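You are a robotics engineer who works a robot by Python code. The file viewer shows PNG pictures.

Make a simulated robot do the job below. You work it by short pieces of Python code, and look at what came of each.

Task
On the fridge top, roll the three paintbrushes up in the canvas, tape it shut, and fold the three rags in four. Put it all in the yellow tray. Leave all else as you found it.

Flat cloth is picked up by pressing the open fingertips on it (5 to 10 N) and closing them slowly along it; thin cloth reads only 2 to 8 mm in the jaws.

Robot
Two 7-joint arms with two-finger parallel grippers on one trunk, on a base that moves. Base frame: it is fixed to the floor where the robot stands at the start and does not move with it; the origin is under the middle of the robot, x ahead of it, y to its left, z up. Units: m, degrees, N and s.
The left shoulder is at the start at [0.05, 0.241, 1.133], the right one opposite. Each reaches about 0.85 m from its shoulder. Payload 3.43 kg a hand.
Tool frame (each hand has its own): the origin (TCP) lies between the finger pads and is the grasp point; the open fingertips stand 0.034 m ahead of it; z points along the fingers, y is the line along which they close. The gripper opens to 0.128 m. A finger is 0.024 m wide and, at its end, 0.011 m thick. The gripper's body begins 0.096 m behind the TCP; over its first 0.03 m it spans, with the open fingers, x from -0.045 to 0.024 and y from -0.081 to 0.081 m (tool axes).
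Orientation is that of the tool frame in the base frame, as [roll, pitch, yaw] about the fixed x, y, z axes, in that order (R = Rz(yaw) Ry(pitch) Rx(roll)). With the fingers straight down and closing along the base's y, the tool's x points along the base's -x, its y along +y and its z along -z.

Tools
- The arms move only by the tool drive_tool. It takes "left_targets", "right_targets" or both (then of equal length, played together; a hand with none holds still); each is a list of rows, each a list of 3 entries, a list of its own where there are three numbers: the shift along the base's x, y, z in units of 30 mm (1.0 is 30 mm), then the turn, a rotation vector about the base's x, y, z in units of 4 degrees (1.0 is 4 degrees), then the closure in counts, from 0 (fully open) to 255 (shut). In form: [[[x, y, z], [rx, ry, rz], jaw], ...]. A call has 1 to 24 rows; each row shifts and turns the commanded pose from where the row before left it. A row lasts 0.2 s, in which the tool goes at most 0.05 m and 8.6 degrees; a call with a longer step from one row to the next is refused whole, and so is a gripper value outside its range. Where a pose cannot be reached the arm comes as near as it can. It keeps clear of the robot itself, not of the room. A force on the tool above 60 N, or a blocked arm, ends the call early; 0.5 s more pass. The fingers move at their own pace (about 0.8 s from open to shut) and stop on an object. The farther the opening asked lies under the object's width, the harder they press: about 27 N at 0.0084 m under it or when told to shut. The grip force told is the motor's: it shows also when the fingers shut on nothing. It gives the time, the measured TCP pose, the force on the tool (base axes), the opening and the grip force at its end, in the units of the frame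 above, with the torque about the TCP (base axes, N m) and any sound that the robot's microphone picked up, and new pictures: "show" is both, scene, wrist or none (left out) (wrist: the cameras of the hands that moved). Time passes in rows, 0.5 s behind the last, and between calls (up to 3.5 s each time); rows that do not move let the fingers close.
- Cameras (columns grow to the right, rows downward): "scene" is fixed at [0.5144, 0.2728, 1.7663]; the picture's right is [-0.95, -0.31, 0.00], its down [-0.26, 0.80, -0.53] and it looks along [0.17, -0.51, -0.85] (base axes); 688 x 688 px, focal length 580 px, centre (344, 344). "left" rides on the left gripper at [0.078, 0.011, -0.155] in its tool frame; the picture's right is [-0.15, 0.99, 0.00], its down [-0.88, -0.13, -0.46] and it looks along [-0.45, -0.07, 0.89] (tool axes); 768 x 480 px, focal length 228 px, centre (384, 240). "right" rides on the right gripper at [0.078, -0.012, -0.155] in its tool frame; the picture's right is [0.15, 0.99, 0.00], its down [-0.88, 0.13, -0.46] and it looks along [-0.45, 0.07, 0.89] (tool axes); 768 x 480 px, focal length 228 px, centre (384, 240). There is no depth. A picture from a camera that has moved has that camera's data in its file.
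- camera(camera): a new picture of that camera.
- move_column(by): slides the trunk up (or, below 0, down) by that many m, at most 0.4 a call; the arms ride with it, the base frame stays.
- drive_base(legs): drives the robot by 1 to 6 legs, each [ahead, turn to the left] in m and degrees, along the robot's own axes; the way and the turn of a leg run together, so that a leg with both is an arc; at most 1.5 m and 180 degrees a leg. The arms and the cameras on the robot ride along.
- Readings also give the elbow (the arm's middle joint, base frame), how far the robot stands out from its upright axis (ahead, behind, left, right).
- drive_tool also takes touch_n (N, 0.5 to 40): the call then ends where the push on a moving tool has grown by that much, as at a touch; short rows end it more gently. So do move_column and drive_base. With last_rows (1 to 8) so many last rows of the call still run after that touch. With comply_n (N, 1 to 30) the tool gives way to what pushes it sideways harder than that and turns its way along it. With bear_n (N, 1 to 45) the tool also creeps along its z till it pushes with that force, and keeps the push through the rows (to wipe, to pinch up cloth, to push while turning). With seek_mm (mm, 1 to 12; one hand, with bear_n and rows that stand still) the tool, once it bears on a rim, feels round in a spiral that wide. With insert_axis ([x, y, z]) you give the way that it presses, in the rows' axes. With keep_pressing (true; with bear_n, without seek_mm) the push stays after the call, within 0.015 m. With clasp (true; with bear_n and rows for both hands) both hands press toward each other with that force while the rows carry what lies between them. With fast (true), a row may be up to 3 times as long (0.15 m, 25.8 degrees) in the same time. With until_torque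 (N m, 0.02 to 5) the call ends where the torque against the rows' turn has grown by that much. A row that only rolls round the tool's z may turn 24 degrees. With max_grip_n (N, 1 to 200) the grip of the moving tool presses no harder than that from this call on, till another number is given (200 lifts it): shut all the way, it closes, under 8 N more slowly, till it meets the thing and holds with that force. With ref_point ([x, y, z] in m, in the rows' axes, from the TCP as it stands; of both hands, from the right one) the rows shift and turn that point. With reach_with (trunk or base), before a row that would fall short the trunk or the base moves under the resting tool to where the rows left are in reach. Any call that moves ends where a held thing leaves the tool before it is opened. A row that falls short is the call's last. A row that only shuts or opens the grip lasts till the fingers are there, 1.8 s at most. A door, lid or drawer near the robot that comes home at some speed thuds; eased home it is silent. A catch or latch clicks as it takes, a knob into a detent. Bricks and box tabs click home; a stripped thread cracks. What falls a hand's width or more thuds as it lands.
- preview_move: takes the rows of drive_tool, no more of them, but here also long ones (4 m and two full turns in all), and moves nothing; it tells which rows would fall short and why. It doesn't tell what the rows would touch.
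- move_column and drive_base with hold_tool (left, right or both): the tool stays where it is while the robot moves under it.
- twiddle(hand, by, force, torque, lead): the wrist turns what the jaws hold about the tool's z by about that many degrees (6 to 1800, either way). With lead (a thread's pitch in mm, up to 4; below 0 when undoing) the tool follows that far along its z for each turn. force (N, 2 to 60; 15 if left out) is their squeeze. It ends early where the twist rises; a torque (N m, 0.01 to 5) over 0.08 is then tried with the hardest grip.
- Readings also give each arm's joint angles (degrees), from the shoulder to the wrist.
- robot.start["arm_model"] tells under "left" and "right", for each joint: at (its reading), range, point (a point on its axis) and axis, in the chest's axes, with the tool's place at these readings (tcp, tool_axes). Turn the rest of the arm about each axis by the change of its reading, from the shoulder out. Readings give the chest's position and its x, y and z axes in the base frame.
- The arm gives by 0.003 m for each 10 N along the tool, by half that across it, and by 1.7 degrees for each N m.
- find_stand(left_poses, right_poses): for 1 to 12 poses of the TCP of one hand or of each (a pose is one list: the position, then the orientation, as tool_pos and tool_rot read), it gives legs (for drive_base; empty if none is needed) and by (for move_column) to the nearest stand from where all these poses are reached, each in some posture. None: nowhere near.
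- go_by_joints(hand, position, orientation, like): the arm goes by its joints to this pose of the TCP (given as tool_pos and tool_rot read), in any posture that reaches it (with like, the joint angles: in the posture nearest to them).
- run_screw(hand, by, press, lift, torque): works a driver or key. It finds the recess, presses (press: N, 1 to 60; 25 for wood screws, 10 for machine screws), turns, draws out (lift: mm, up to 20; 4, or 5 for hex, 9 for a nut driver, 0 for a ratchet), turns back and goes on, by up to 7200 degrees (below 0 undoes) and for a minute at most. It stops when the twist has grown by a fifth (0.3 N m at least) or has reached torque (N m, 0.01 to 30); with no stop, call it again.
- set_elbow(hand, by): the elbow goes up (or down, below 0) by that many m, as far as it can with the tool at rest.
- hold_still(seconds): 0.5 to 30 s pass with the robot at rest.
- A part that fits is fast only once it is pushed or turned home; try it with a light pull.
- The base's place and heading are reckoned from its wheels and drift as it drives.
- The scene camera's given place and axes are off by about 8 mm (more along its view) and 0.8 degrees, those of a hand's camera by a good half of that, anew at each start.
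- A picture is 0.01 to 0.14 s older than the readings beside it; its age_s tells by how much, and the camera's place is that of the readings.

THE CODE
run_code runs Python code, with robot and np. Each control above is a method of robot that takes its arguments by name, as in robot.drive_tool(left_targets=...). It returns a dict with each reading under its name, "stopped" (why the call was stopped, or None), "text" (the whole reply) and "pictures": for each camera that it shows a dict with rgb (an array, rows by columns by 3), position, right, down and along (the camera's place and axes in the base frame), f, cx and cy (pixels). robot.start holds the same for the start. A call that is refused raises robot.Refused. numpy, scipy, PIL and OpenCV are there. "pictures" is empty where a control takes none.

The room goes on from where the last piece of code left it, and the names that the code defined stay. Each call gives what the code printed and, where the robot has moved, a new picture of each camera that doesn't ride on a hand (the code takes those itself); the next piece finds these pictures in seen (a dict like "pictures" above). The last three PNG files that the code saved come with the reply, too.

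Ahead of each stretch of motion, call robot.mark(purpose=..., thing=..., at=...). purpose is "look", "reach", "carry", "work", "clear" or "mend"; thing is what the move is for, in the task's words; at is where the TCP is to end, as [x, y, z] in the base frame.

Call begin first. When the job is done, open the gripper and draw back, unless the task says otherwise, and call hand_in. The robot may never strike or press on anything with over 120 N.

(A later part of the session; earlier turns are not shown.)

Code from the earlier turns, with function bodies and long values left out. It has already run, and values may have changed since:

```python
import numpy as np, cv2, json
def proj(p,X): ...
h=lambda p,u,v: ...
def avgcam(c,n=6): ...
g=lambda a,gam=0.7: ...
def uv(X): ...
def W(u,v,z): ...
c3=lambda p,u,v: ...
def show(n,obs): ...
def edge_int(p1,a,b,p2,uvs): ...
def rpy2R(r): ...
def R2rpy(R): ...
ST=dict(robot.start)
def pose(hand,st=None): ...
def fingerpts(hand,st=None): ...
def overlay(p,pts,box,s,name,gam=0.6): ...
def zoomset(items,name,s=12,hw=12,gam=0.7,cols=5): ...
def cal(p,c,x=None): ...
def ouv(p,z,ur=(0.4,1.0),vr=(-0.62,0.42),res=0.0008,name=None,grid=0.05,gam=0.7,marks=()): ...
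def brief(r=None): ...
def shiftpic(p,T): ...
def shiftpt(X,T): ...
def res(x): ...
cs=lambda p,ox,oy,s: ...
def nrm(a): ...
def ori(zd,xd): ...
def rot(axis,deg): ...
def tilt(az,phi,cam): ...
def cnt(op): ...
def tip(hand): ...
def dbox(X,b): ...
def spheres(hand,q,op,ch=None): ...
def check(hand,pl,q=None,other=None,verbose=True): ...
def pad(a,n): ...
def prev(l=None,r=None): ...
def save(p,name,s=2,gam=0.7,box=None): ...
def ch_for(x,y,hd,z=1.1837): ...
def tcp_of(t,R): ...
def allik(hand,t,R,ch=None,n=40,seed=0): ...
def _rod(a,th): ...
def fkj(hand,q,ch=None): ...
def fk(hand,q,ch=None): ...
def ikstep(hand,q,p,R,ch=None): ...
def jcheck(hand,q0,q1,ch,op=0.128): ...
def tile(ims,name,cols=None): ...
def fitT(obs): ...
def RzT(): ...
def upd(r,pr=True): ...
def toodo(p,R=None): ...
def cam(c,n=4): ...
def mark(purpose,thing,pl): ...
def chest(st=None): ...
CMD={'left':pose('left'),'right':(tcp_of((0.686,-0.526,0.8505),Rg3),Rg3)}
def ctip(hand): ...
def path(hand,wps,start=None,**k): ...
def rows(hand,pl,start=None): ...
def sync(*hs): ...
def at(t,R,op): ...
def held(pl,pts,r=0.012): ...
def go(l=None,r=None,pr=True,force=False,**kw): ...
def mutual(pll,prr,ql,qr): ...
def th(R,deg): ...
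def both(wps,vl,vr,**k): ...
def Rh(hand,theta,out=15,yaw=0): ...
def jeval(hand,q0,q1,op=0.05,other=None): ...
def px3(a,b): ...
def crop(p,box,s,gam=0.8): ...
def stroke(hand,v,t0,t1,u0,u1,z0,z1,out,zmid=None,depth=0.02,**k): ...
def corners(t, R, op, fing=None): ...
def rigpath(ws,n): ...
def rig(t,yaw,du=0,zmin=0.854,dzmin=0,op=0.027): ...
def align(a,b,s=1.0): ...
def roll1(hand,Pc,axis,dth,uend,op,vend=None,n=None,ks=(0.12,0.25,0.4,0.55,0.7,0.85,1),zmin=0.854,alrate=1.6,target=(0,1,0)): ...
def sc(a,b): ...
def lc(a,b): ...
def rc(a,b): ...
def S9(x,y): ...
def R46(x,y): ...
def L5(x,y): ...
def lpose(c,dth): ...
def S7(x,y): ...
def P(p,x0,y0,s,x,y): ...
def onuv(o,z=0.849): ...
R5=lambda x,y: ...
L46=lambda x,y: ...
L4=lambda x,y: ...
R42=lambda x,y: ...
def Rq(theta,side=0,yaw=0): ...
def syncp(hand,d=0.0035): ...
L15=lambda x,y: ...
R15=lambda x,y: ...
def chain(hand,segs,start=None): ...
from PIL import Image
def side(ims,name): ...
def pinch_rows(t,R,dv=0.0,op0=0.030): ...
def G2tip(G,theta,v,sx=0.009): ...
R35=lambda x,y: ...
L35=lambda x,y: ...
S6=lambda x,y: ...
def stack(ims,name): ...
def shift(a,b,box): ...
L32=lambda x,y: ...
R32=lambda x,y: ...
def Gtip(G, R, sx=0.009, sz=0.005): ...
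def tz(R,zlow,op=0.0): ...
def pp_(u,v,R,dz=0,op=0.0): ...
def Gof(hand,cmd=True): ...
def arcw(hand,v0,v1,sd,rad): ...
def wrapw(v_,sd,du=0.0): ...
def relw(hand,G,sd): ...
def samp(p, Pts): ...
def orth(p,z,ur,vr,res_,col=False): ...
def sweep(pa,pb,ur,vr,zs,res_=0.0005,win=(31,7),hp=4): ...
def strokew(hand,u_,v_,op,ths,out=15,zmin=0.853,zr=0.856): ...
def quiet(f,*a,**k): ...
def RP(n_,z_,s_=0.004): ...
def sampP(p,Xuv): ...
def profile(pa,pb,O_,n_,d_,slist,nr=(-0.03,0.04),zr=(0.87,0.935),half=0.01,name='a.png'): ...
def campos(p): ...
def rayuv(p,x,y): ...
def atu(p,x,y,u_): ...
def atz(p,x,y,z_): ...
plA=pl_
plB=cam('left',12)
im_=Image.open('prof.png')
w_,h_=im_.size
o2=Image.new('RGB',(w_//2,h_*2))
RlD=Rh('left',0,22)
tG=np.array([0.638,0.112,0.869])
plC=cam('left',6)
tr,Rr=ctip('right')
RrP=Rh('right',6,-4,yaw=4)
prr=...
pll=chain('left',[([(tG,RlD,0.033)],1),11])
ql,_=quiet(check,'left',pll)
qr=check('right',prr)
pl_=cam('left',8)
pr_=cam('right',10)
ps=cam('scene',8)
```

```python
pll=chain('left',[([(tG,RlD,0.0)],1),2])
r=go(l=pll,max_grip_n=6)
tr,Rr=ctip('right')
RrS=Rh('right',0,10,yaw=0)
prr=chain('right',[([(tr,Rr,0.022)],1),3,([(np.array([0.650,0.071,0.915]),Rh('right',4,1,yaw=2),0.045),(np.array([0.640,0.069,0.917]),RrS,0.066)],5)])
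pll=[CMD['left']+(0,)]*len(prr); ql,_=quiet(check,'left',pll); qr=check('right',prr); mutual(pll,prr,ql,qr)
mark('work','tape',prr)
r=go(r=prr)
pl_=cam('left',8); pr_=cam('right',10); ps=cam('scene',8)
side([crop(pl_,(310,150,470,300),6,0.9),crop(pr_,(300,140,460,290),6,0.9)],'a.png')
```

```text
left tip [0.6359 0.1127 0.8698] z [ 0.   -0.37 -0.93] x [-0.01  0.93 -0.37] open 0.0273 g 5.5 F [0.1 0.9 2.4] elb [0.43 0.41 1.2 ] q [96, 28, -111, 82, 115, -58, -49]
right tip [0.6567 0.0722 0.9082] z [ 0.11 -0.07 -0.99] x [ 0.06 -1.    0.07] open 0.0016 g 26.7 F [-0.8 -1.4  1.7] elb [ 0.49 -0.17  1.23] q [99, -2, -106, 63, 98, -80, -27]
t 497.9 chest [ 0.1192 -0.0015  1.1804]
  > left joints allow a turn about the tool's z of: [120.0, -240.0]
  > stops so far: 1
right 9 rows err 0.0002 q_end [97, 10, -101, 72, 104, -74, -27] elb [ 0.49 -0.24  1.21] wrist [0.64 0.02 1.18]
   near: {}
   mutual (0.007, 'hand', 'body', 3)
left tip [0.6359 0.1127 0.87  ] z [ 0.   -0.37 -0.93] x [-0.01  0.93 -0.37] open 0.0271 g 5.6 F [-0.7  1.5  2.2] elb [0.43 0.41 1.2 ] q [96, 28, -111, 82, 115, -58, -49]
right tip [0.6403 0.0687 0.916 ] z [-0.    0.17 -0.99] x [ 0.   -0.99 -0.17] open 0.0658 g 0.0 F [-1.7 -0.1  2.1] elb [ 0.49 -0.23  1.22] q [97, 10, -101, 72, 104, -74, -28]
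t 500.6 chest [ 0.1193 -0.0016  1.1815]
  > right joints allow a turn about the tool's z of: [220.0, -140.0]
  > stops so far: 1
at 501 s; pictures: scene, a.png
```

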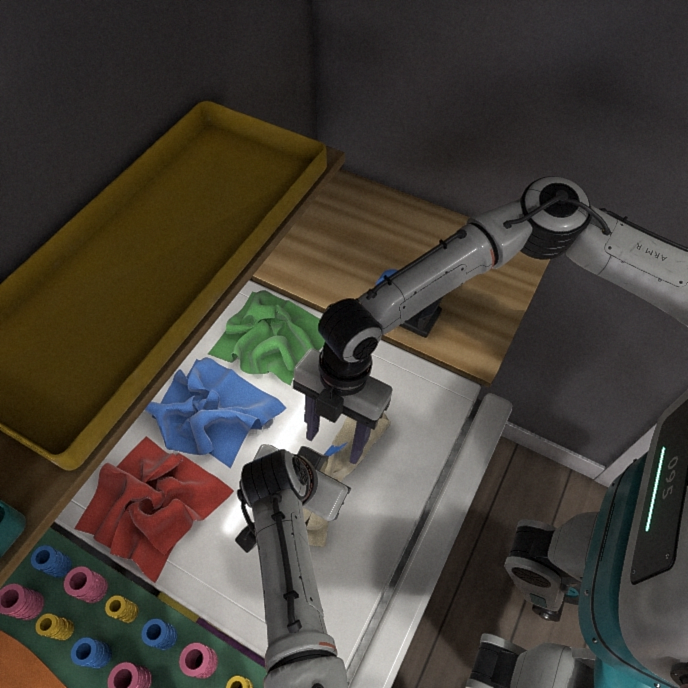

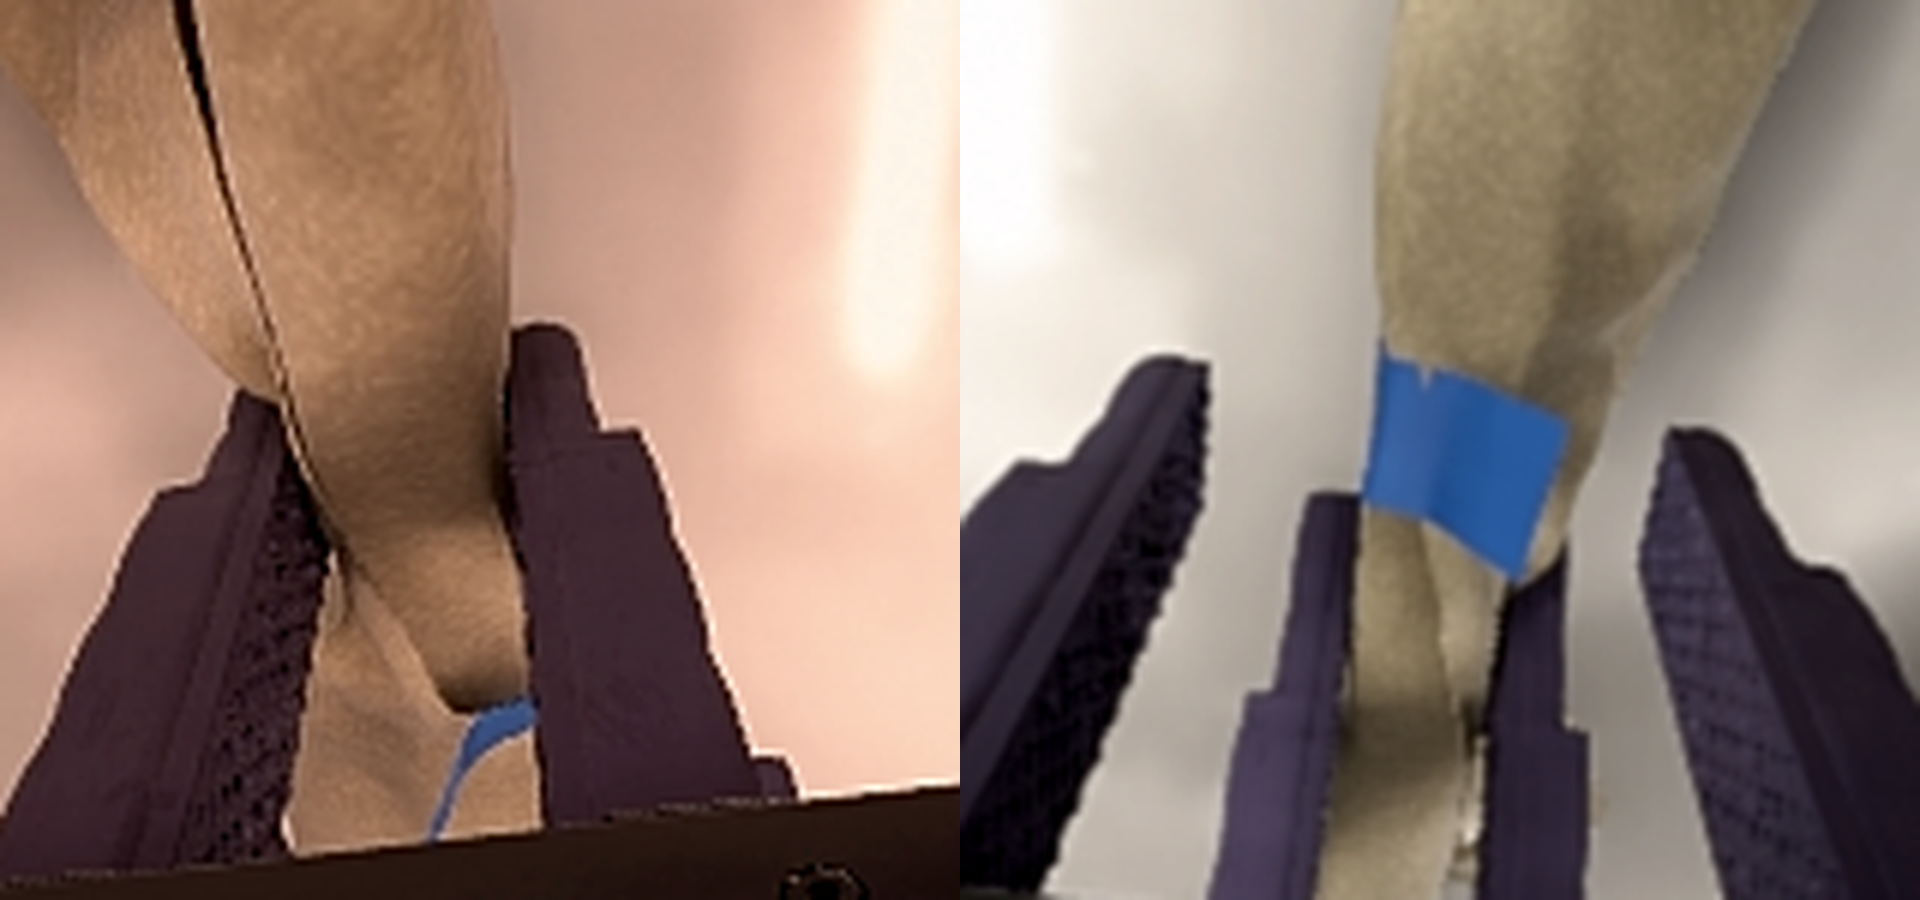

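```python
for nm_,x_,y_ in [('shR',425,345),('shL',405,500),('seamL',462,520)]:
    print(nm_,np.round(atz(pr_,300+x_/6,140+y_/6,0.897),4))
tS=np.array([0.6365,0.080,0.868])
prr=chain('right',[([(np.array([0.638,0.075,0.893]),RrS,0.06),(tS,RrS,0.05)],6)])
pll=[CMD['left']+(0,)]*len(prr); ql,_=quiet(check,'left',pll); qr=check('right',prr); mutual(pll,prr,ql,qr)
mark('work','tape',prr)
r=go(r=prr)
prA=cam('right',8)
prr=chain('right',[([(tS,RrS,0.0)],1),8])
r=go(r=prr,max_grip_n=12)
pl_=cam('left',8); pr_=cam('right',10); ps=cam('scene',8)
side([crop(prA,(300,140,460,300),6,0.9),crop(pr_,(300,140,460,300),6,0.9)],'a.png')
save(pl_,'l.png',4,0.9,box=(270,60,480,300))
```

```text
shR [0.6507 0.0602 0.897 ]
shL [0.6509 0.089  0.897 ]
seamL [0.641  0.0914 0.897 ]
right 6 rows err 0.0002 q_end [93, 8, -103, 70, 102, -70, -27] elb [ 0.49 -0.22  1.19] wrist [0.64 0.03 1.13]
   near: {'roll': (0.04, 'fing', 5)}
   mutual (0.022, 'body', 'body', 5)
left tip [0.6358 0.1127 0.87  ] z [ 0.   -0.37 -0.93] x [-0.01  0.93 -0.37] open 0.0271 g 5.0 F [-0.6  1.5  2.1] elb [0.43 0.41 1.2 ] q [96, 28, -111, 81, 115, -58, -49]
right tip [0.6361 0.0801 0.8662] z [-0.    0.17 -0.99] x [ 0.   -0.99 -0.17] open 0.0489 g 0.1 F [-0.7 -1.3  0.8] elb [ 0.49 -0.22  1.19] q [93, 8, -104, 70, 102, -69, -27]
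t 502.6 chest [ 0.1192 -0.0015  1.1828]
  > right joints allow a turn about the tool's z of: [220.0, -140.0]
  > stops so far: 1
left tip [0.6356 0.1132 0.8703] z [ 0.   -0.37 -0.93] x [-0.    0.93 -0.37] open 0.0271 g 5.0 F [ 0.4 -0.3  2.6] elb [0.43 0.41 1.2 ] q [96, 29, -111, 82, 115, -58, -49]
right tip [0.636  0.0803 0.8672] z [ 0.    0.17 -0.99] x [-0.   -0.99 -0.17] open 0.0266 g 10.7 F [-1.3 -0.   3.3] elb [ 0.49 -0.22  1.19] q [93, 8, -104, 70, 102, -69, -27]
t 506.0 chest [ 0.1191 -0.0015  1.1828]
  > right joints allow a turn about the tool's z of: [220.0, -140.0]
  > stops so far: 1
at 506 s; pictures: scene, a.png, l.png
```

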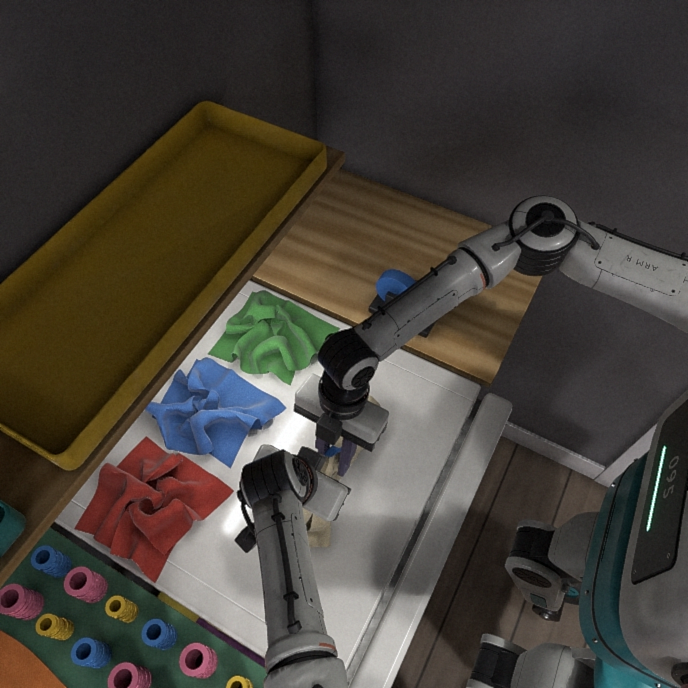

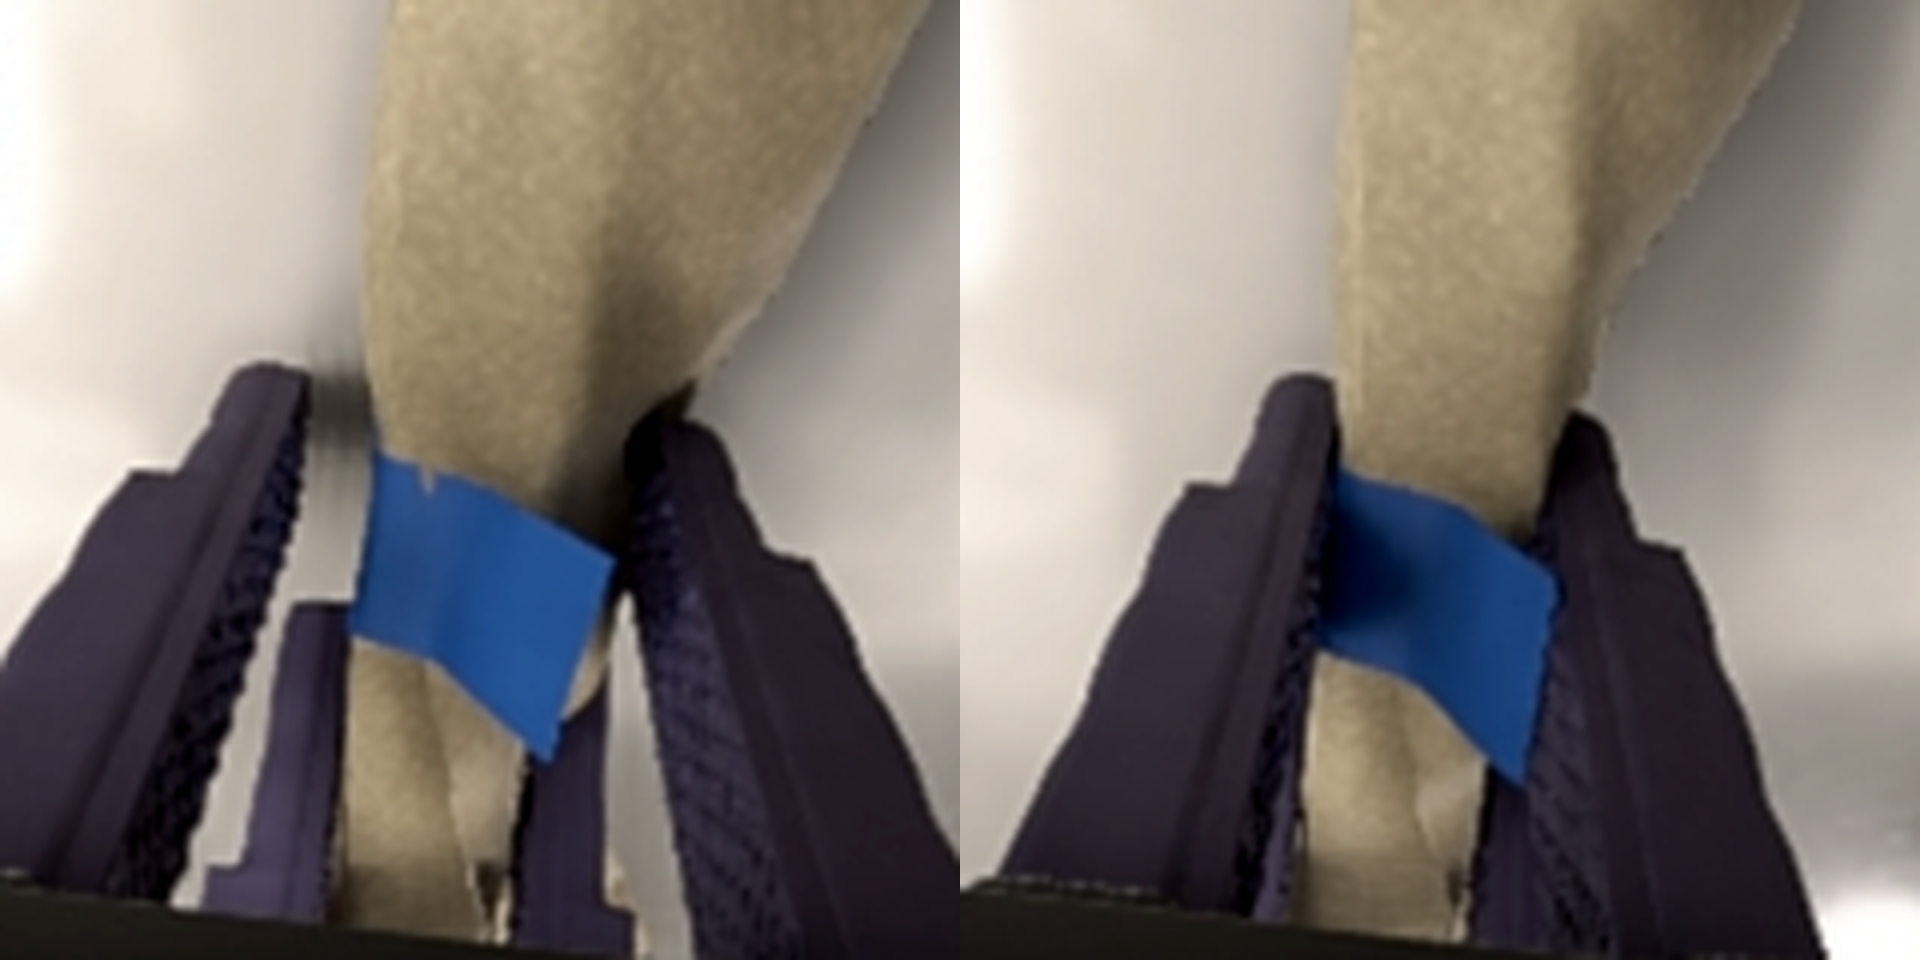

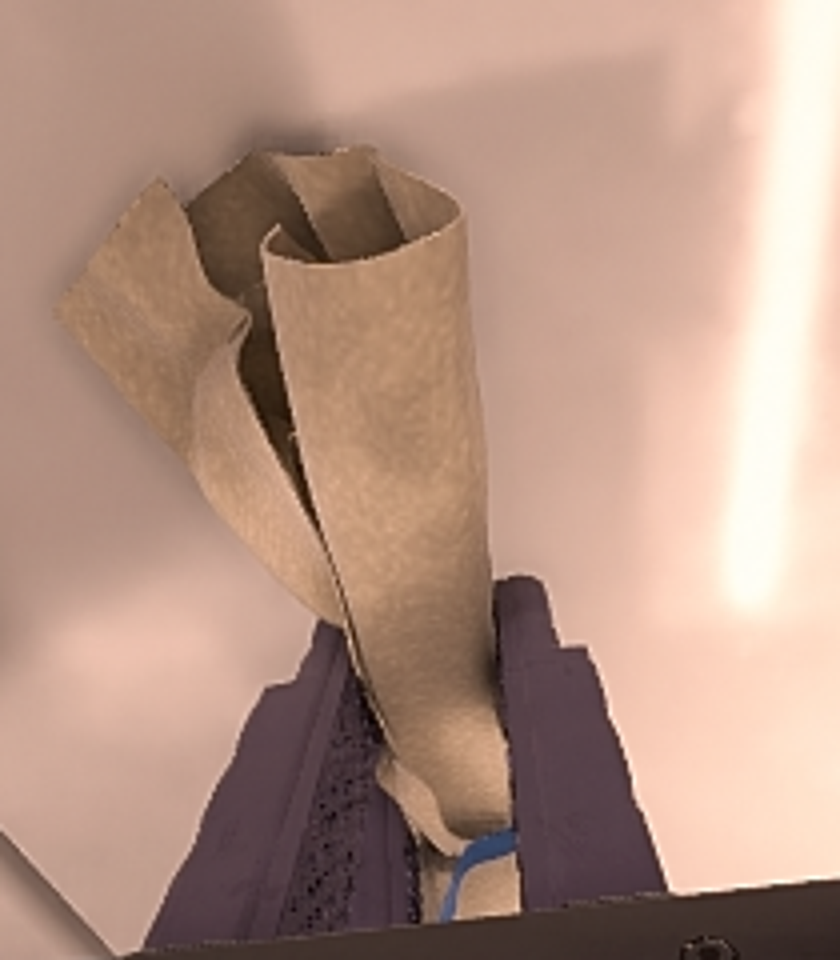

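```python
for x_,y_ in [(612,560),(550,762)]: print(np.round(atz(prA,300+x_/6,140+y_/6,0.918),4))
RrS2=Rh('right',0,4); op_=0.05; fo=op_/2+0.0055   # far finger centre offset
def ff(u_,z_,v_=0.073): return (np.array([u_-fo,v_,z_]),RrS2,op_)
prr=chain('right',[([(tS,RrS,0.05)],1),2,([(np.array([0.6365,0.076,0.895]),Rh('right',0,7),op_),ff(0.660,0.9085)],4),([ff(0.645,0.9085),ff(0.6325,0.906)],5)])
pll=[CMD['left']+(0,)]*len(prr); ql,_=quiet(check,'left',pll); qr=check('right',prr); mutual(pll,prr,ql,qr)
mark('work','tape',prr)
r=go(r=prr)
prA=cam('right',6)
prr=[CMD['right']+(op_,)]*8
r=go(r=prr,bear_n=6)
print(ST['right_mean force'])
pl_=cam('left',8); pr_=cam('right',10); ps=cam('scene',8)
side([crop(prA,(280,140,440,300),6,0.9),crop(pr_,(280,140,440,300),6,0.9)],'a.png')
save(pl_,'l.png',5,0.9,box=(290,150,480,300))
```

```text
[0.6228 0.0581 0.918 ]
[0.6245 0.0889 0.918 ]
right 12 rows err 0.0002 q_end [99, 7, -104, 78, 103, -76, -19] elb [ 0.49 -0.22  1.23] wrist [0.6  0.05 1.18]
   near: {'roll': (0.04, 'fing', 0)}
   mutual (0.022, 'body', 'body', 3)
left tip [0.6357 0.1133 0.87  ] z [ 0.   -0.37 -0.93] x [-0.    0.93 -0.37] open 0.0271 g 5.3 F [-0.2  0.6  1.9] elb [0.43 0.41 1.2 ] q [96, 29, -111, 82, 115, -58, -49]
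right tip [0.6024 0.0731 0.9049] z [ 0.    0.07 -1.  ] x [-0.   -1.   -0.07] open 0.0496 g 0.1 F [ 0.5 -0.3  1.3] elb [ 0.49 -0.22  1.23] q [99, 7, -104, 77, 103, -76, -19]
t 509.1 chest [ 0.1193 -0.0015  1.1818]
  > right joints allow a turn about the tool's z of: [210.0, -150.0]
  > stops so far: 1
left tip [0.6356 0.1133 0.8698] z [ 0.   -0.37 -0.93] x [-0.    0.93 -0.37] open 0.0271 g 5.3 F [-0.2  0.4  2. ] elb [0.43 0.41 1.2 ] q [96, 28, -111, 82, 115, -58, -49]
right tip [0.6018 0.0734 0.8985] z [ 0.    0.07 -1.  ] x [ 0.   -1.   -0.07] open 0.0496 g 0.2 F [-0.5 -0.2  4.3] elb [ 0.49 -0.22  1.22] q [98, 7, -105, 77, 103, -75, -19]
t 511.2 chest [ 0.1192 -0.0015  1.1818]
  > right joints allow a turn about the tool's z of: [210.0, -150.0]
  > stops so far: 1
[-0.46, -0.2, 2.86]
at 511 s; pictures: scene, a.png, l.png
```

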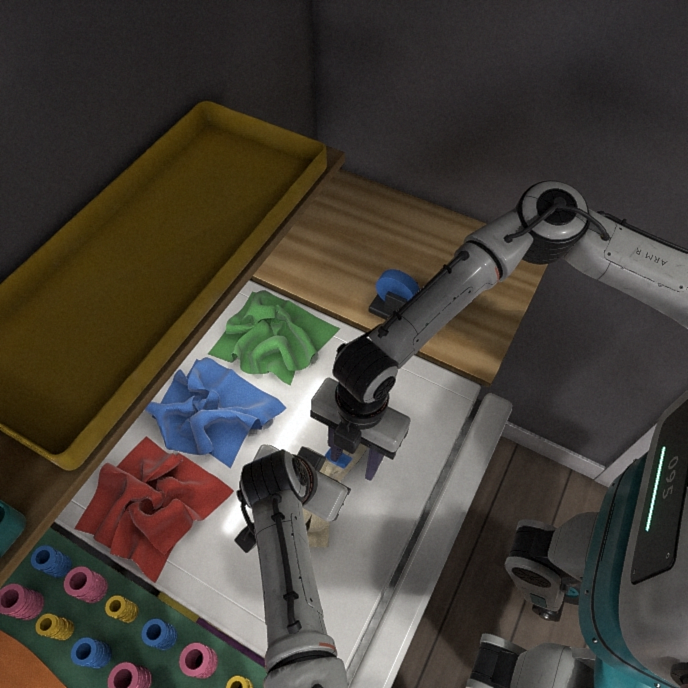

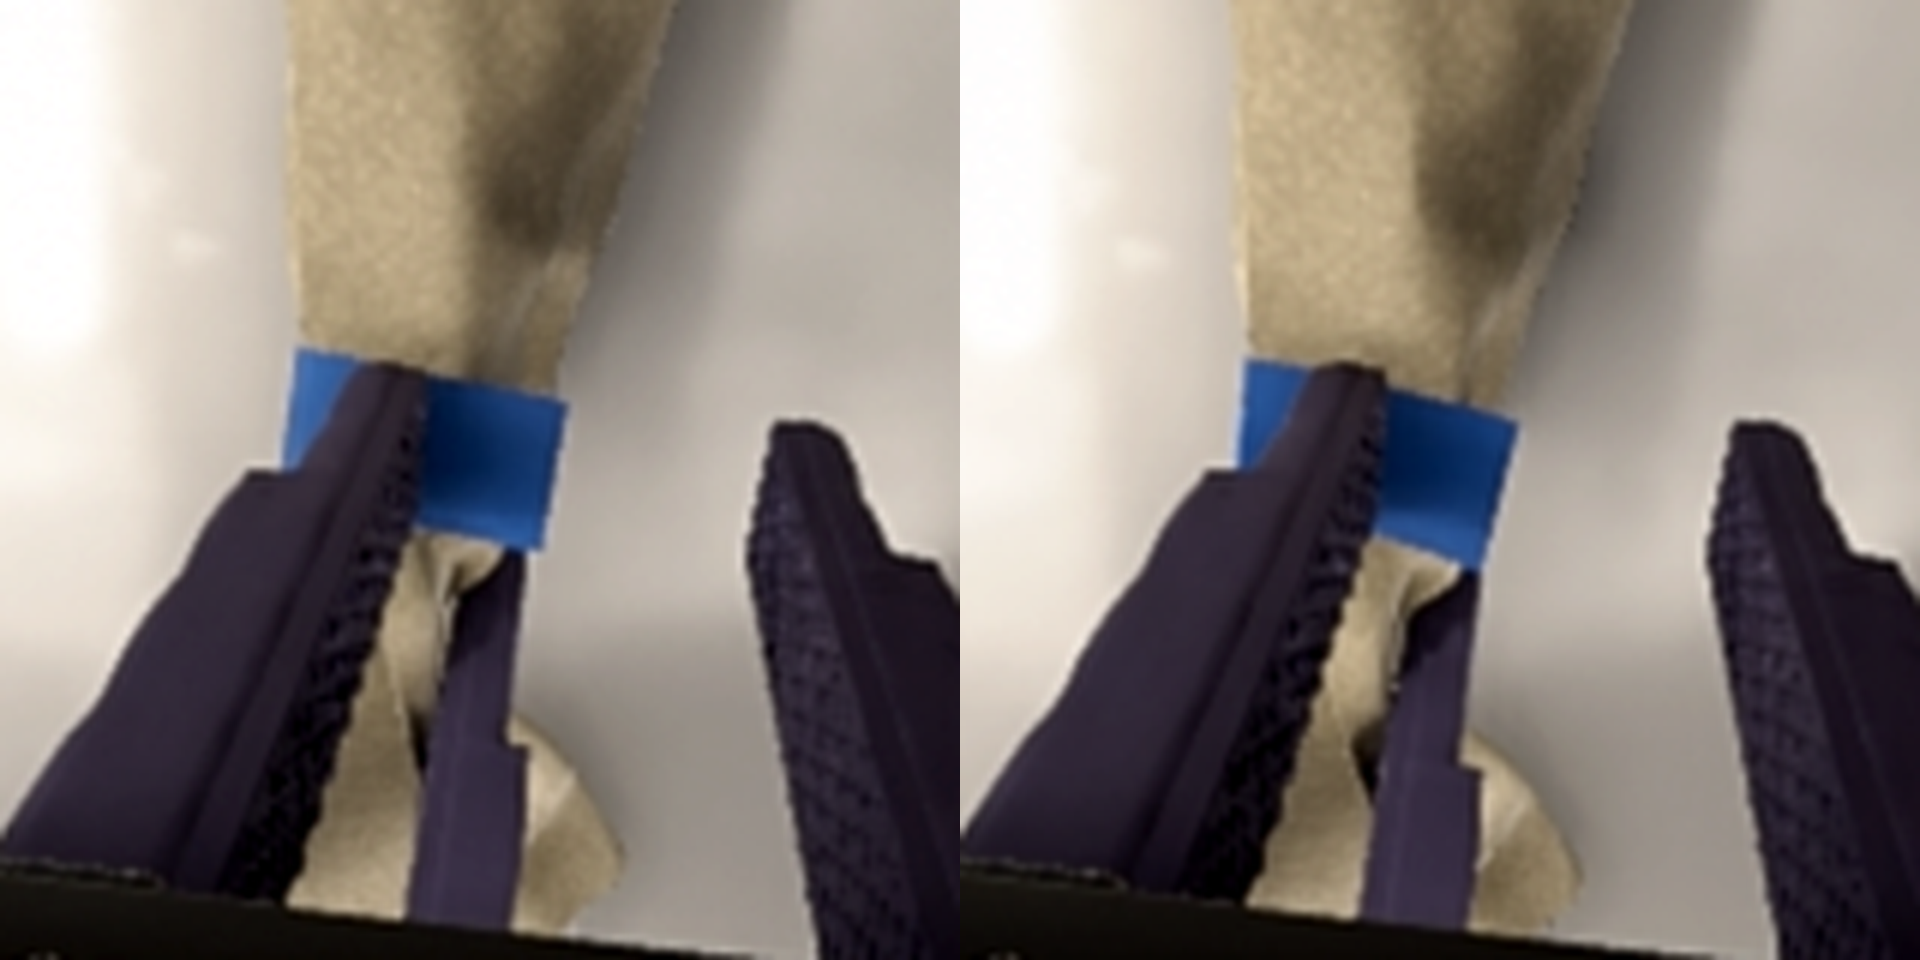

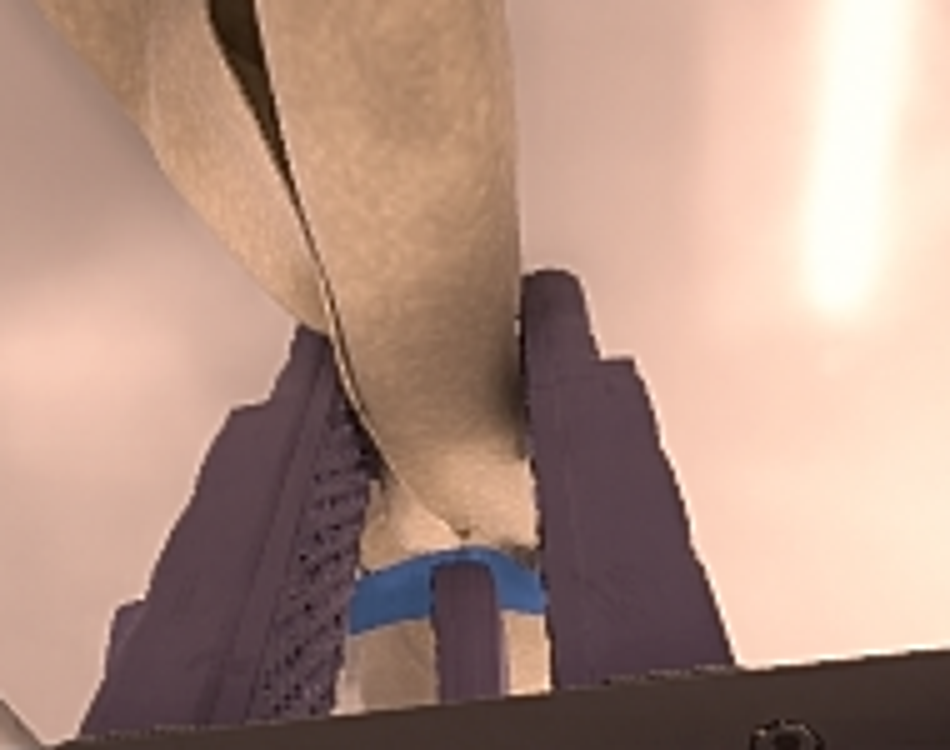

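```python
syncp('right',0.0015)
tS=np.array([0.6362,0.076,0.869])
prr=chain('right',[([(np.array([0.604,0.073,0.913]),RrS2,0.05),(np.array([0.622,0.073,0.917]),Rh('right',0,6),0.042),(np.array([0.6355,0.074,0.910]),Rh('right',0,8),0.038)],7),([(tS,RrS,0.038)],6)])
pll=[CMD['left']+(0,)]*len(prr); ql,_=quiet(check,'left',pll); qr=check('right',prr); mutual(pll,prr,ql,qr)
mark('work','tape',prr)
r=go(r=prr)
prA=cam('right',6)
prr=chain('right',[([(tS,RrS,0.0)],1),6])
r=go(r=prr,max_grip_n=12)
pl_=cam('left',8); pr_=cam('right',10); ps=cam('scene',8)
side([crop(prA,(300,140,460,300),6,0.9),crop(pr_,(300,140,460,300),6,0.9)],'a.png')
save(pl_,'l.png',4,0.9,box=(270,60,480,300))
```

```text
right 13 rows err 0.0001 q_end [93, 9, -104, 71, 102, -69, -27] elb [ 0.49 -0.23  1.19] wrist [0.64 0.03 1.13]
   near: {'roll': (0.041, 'fing', 12)}
   mutual (0.026, 'body', 'body', 11)
left tip [0.6357 0.1133 0.8701] z [ 0.   -0.37 -0.93] x [-0.    0.93 -0.37] open 0.0271 g 5.0 F [0.4 1.3 1.8] elb [0.43 0.41 1.2 ] q [96, 28, -111, 81, 115, -58, -50]
right tip [0.6357 0.076  0.869 ] z [-0.    0.17 -0.99] x [ 0.   -0.99 -0.17] open 0.0376 g 0.2 F [ 0.7 -0.1  2.7] elb [ 0.49 -0.23  1.19] q [93, 9, -104, 71, 101, -70, -27]
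t 514.2 chest [ 0.1193 -0.0015  1.1839]
  > right joints allow a turn about the tool's z of: [220.0, -140.0]
  > stops so far: 1
left tip [0.6356 0.1134 0.8702] z [ 0.   -0.37 -0.93] x [-0.    0.93 -0.37] open 0.0271 g 5.2 F [-0.5  1.4  2.1] elb [0.43 0.41 1.2 ] q [96, 28, -111, 82, 115, -58, -50]
right tip [0.6358 0.076  0.8697] z [-0.    0.17 -0.99] x [-0.   -0.99 -0.17] open 0.0268 g 10.9 F [ 0.1 -0.7  4.5] elb [ 0.49 -0.23  1.19] q [93, 9, -104, 71, 102, -70, -27]
t 516.6 chest [ 0.1191 -0.0014  1.1839]
  > right joints allow a turn about the tool's z of: [220.0, -140.0]
  > stops so far: 1
at 517 s; pictures: scene, a.png, l.png
```

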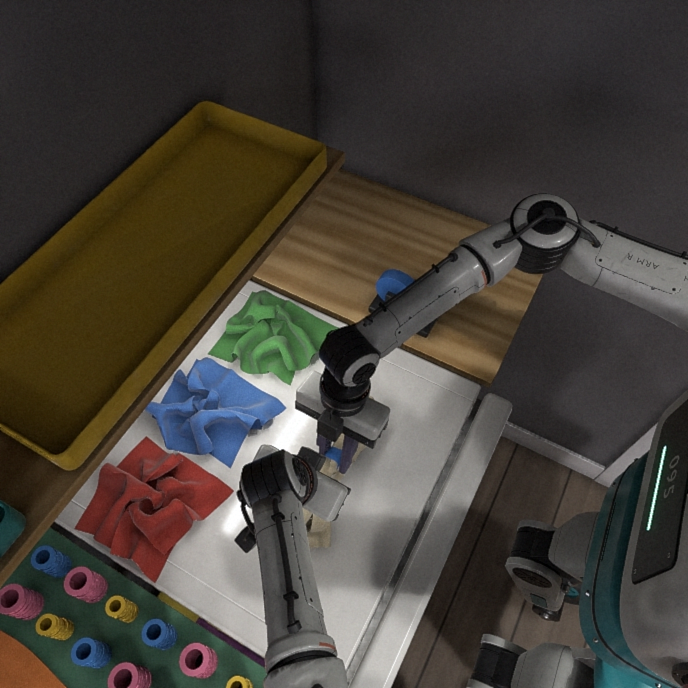

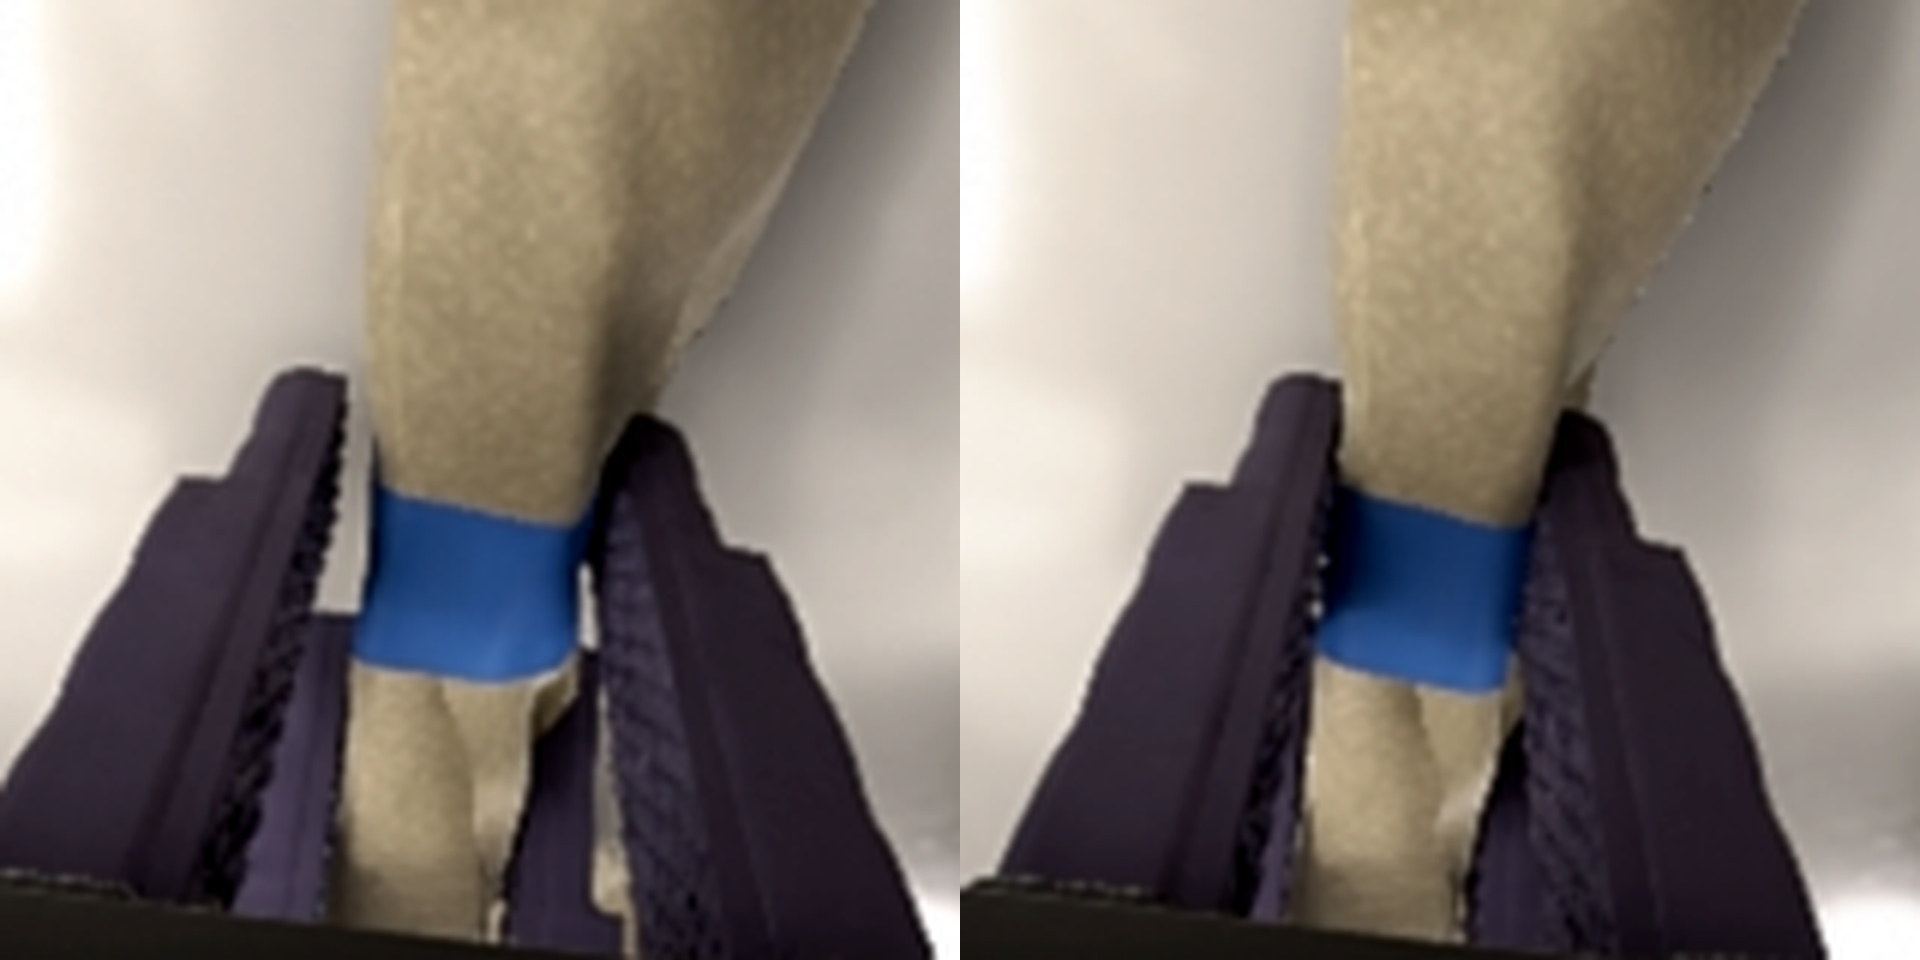

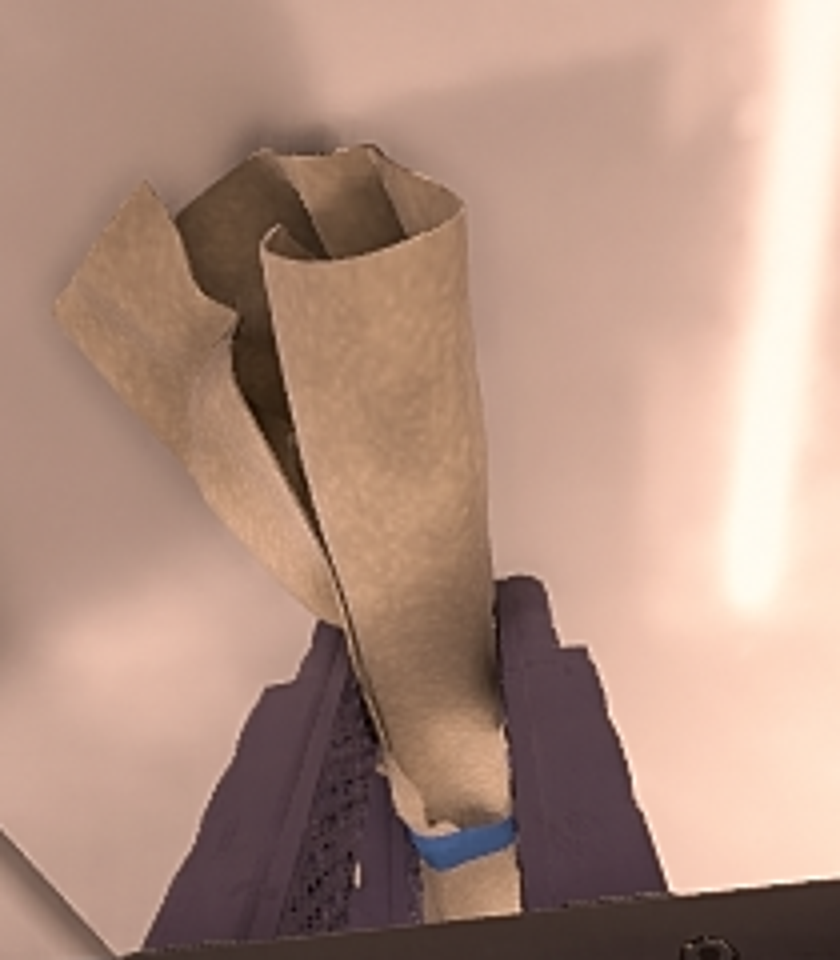

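```python
plA=pl_
zl_=uv(RlD[:,2])
RlE=Rh('left',0,12)
pll=chain('left',[([(tG,RlD,0.04)],1),3,([(tG-0.03*zl_,RlD,0.04),(np.array([0.628,0.155,0.920]),Rh('left',0,19),0.038),(np.array([0.598,0.200,0.912]),RlE,0.034)],9)])
ql=check('left',pll)
mark('mend','canvas',pll)
r=go(l=pll,max_grip_n=200)
pl_=cam('left',8); pr_=cam('right',6); ps=cam('scene',8)
side([crop(plA,(270,70,430,230),6,1.0),crop(pl_,(310,140,470,300),6,1.0)],'a.png')
```

```text
left 13 rows err 0.0002 q_end [106, 39, -114, 94, 111, -67, -45] elb [0.39 0.46 1.25] wrist [0.6  0.26 1.18]
   near: {'roll': (0.037, 'fing', 0)}
left tip [0.596  0.201  0.9126] z [ 0.   -0.2  -0.98] x [-0.01  0.98 -0.2 ] open 0.034 g 0.0 F [0.1 0.3 1.9] elb [0.39 0.46 1.25] q [107, 39, -114, 95, 110, -67, -44]
right tip [0.6359 0.0758 0.8697] z [-0.    0.17 -0.99] x [-0.   -0.99 -0.17] open 0.0268 g 10.3 F [-0.4 -0.4  2.2] elb [ 0.49 -0.23  1.19] q [93, 9, -103, 71, 102, -70, -27]
t 520.1 chest [ 0.1193 -0.0016  1.1819]
  > left joints allow a turn about the tool's z of: [130.0, -230.0]
  > stops so far: 1
at 520 s; pictures: scene, a.png
```

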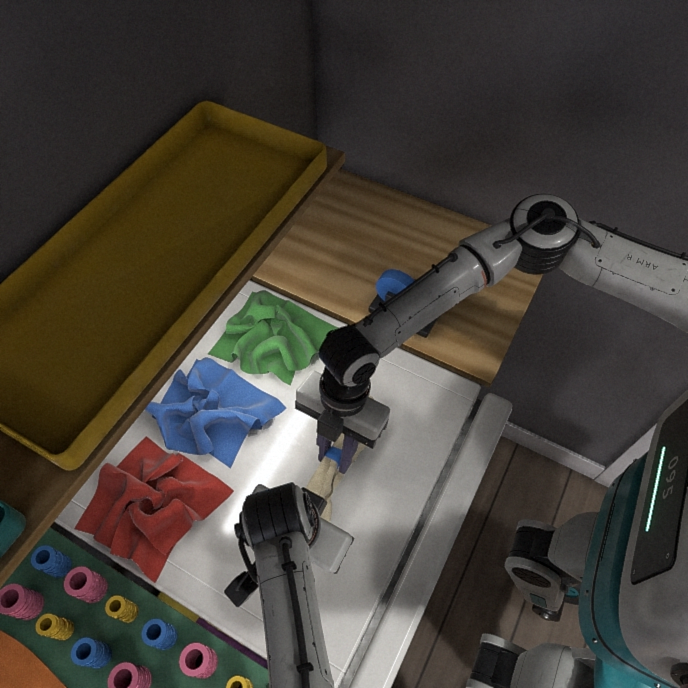

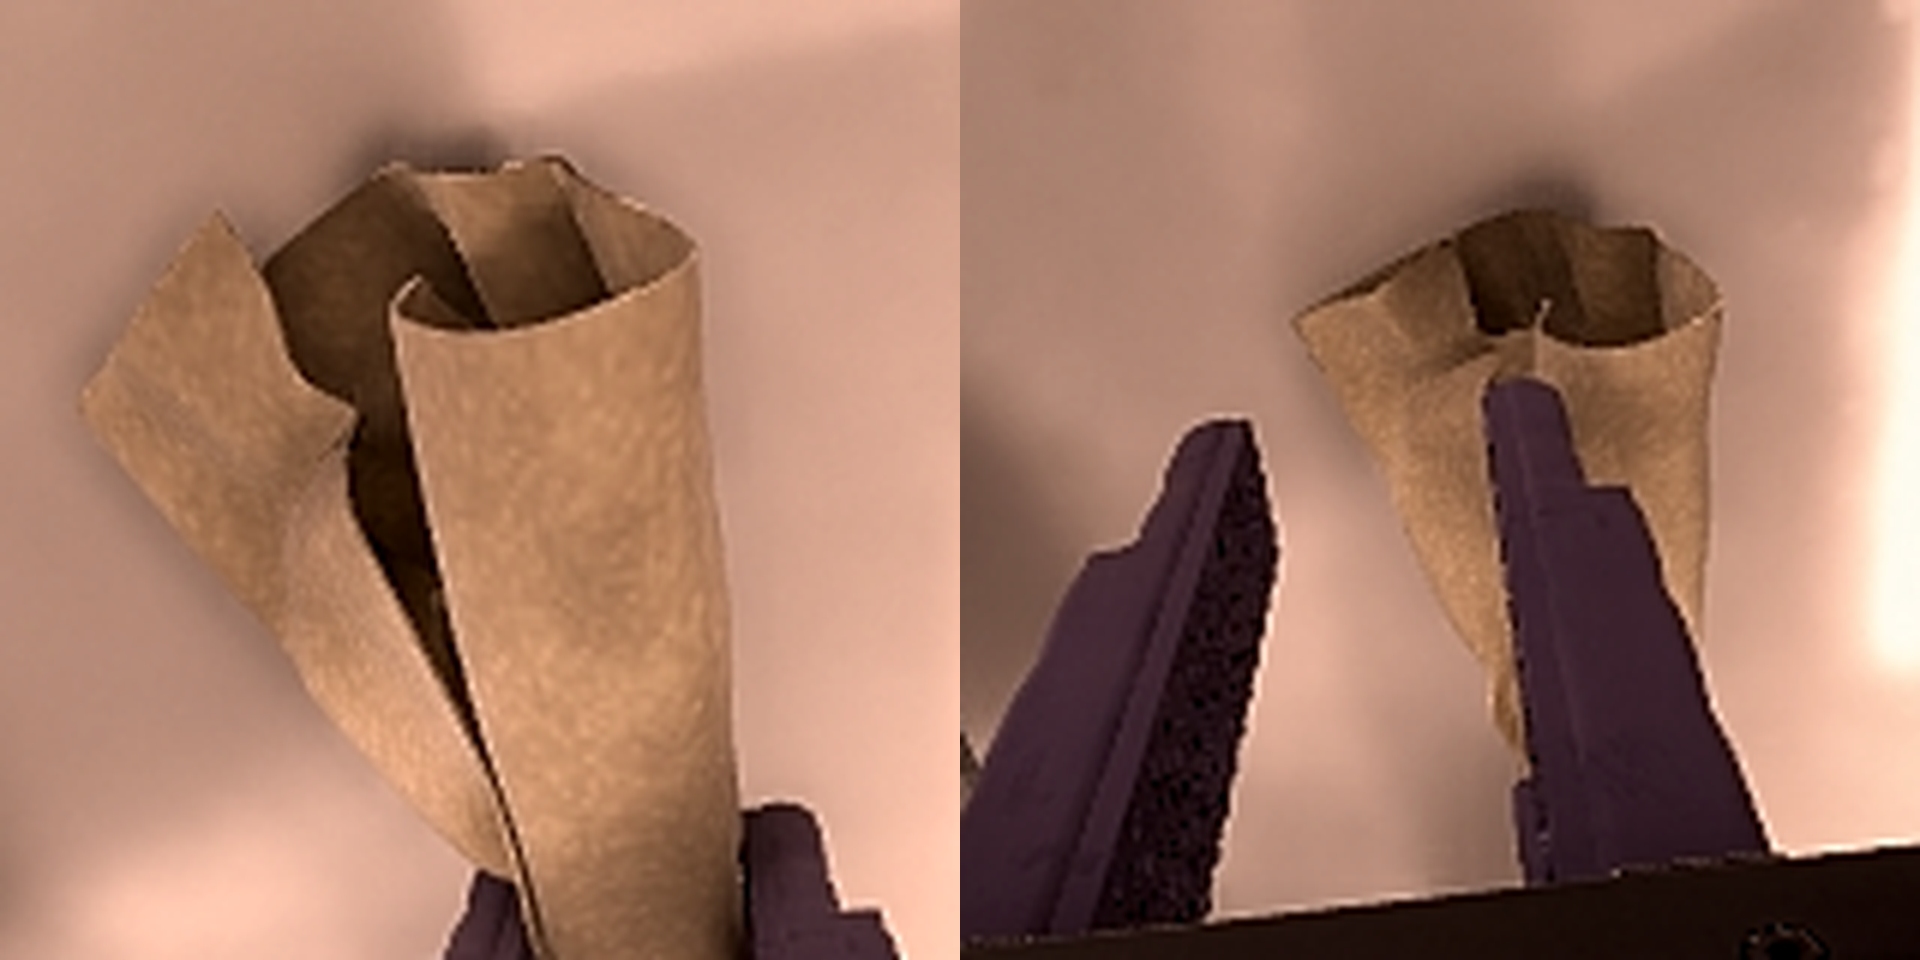

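```python
show('far fold',[P(plA,270,70,6,698,245),P(pl_,310,140,6,1722-960,298)])
show('inner pt',[P(plA,270,70,6,417,277),P(pl_,310,140,6,1548-960,298)])
show('inner sh',[P(plA,270,70,6,392,310),P(pl_,310,140,6,1537-960,325)])
show('base',[P(plA,270,70,6,390,165),P(pl_,310,140,6,1520-960,210)])
for nm_,x_,y_ in [('ear',1452,237),('fold',1293,320),('mid',1378,292),('edge',1475,330),('pleat',1510,335)]:
    print(nm_,[np.round(atz(pl_,310+(x_-960)/6,140+y_/6,z_),4) for z_ in (0.853,0.865,0.877)])
print(campos(pl_))
save(pl_,'l.png',14,1.1,box=(350,160,450,240))
```

```text
far fold [0.6794 0.0861 0.8859] uv [0.6523 0.2085 0.8859] [0.0004, 0.0004]
inner pt [0.6521 0.0899 0.8764] uv [0.6248 0.2072 0.8764] [0.0011, 0.0011]
inner sh [0.6497 0.0895 0.8829] uv [0.6225 0.2064 0.8829] [0.0005, 0.0005]
base [0.6502 0.0952 0.8534] uv [0.622  0.2121 0.8534] [0.0026, 0.0026]
ear [array([0.6111, 0.2104, 0.853 ]), array([0.6111, 0.2157, 0.865 ]), array([0.611 , 0.2211, 0.877 ])]
fold [array([0.5795, 0.1984, 0.853 ]), array([0.5811, 0.2044, 0.865 ]), array([0.5827, 0.2103, 0.877 ])]
mid [array([0.5962, 0.2017, 0.853 ]), array([0.5969, 0.2075, 0.865 ]), array([0.5977, 0.2132, 0.877 ])]
edge [array([0.6133, 0.1912, 0.853 ]), array([0.6131, 0.1975, 0.865 ]), array([0.613 , 0.2038, 0.877 ])]
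pleat [array([0.6198, 0.1892, 0.853 ]), array([0.6193, 0.1956, 0.865 ]), array([0.6188, 0.202 , 0.877 ])]
[0.6105038  0.31477283 1.08778332]
at 520 s; pictures: l.png
```

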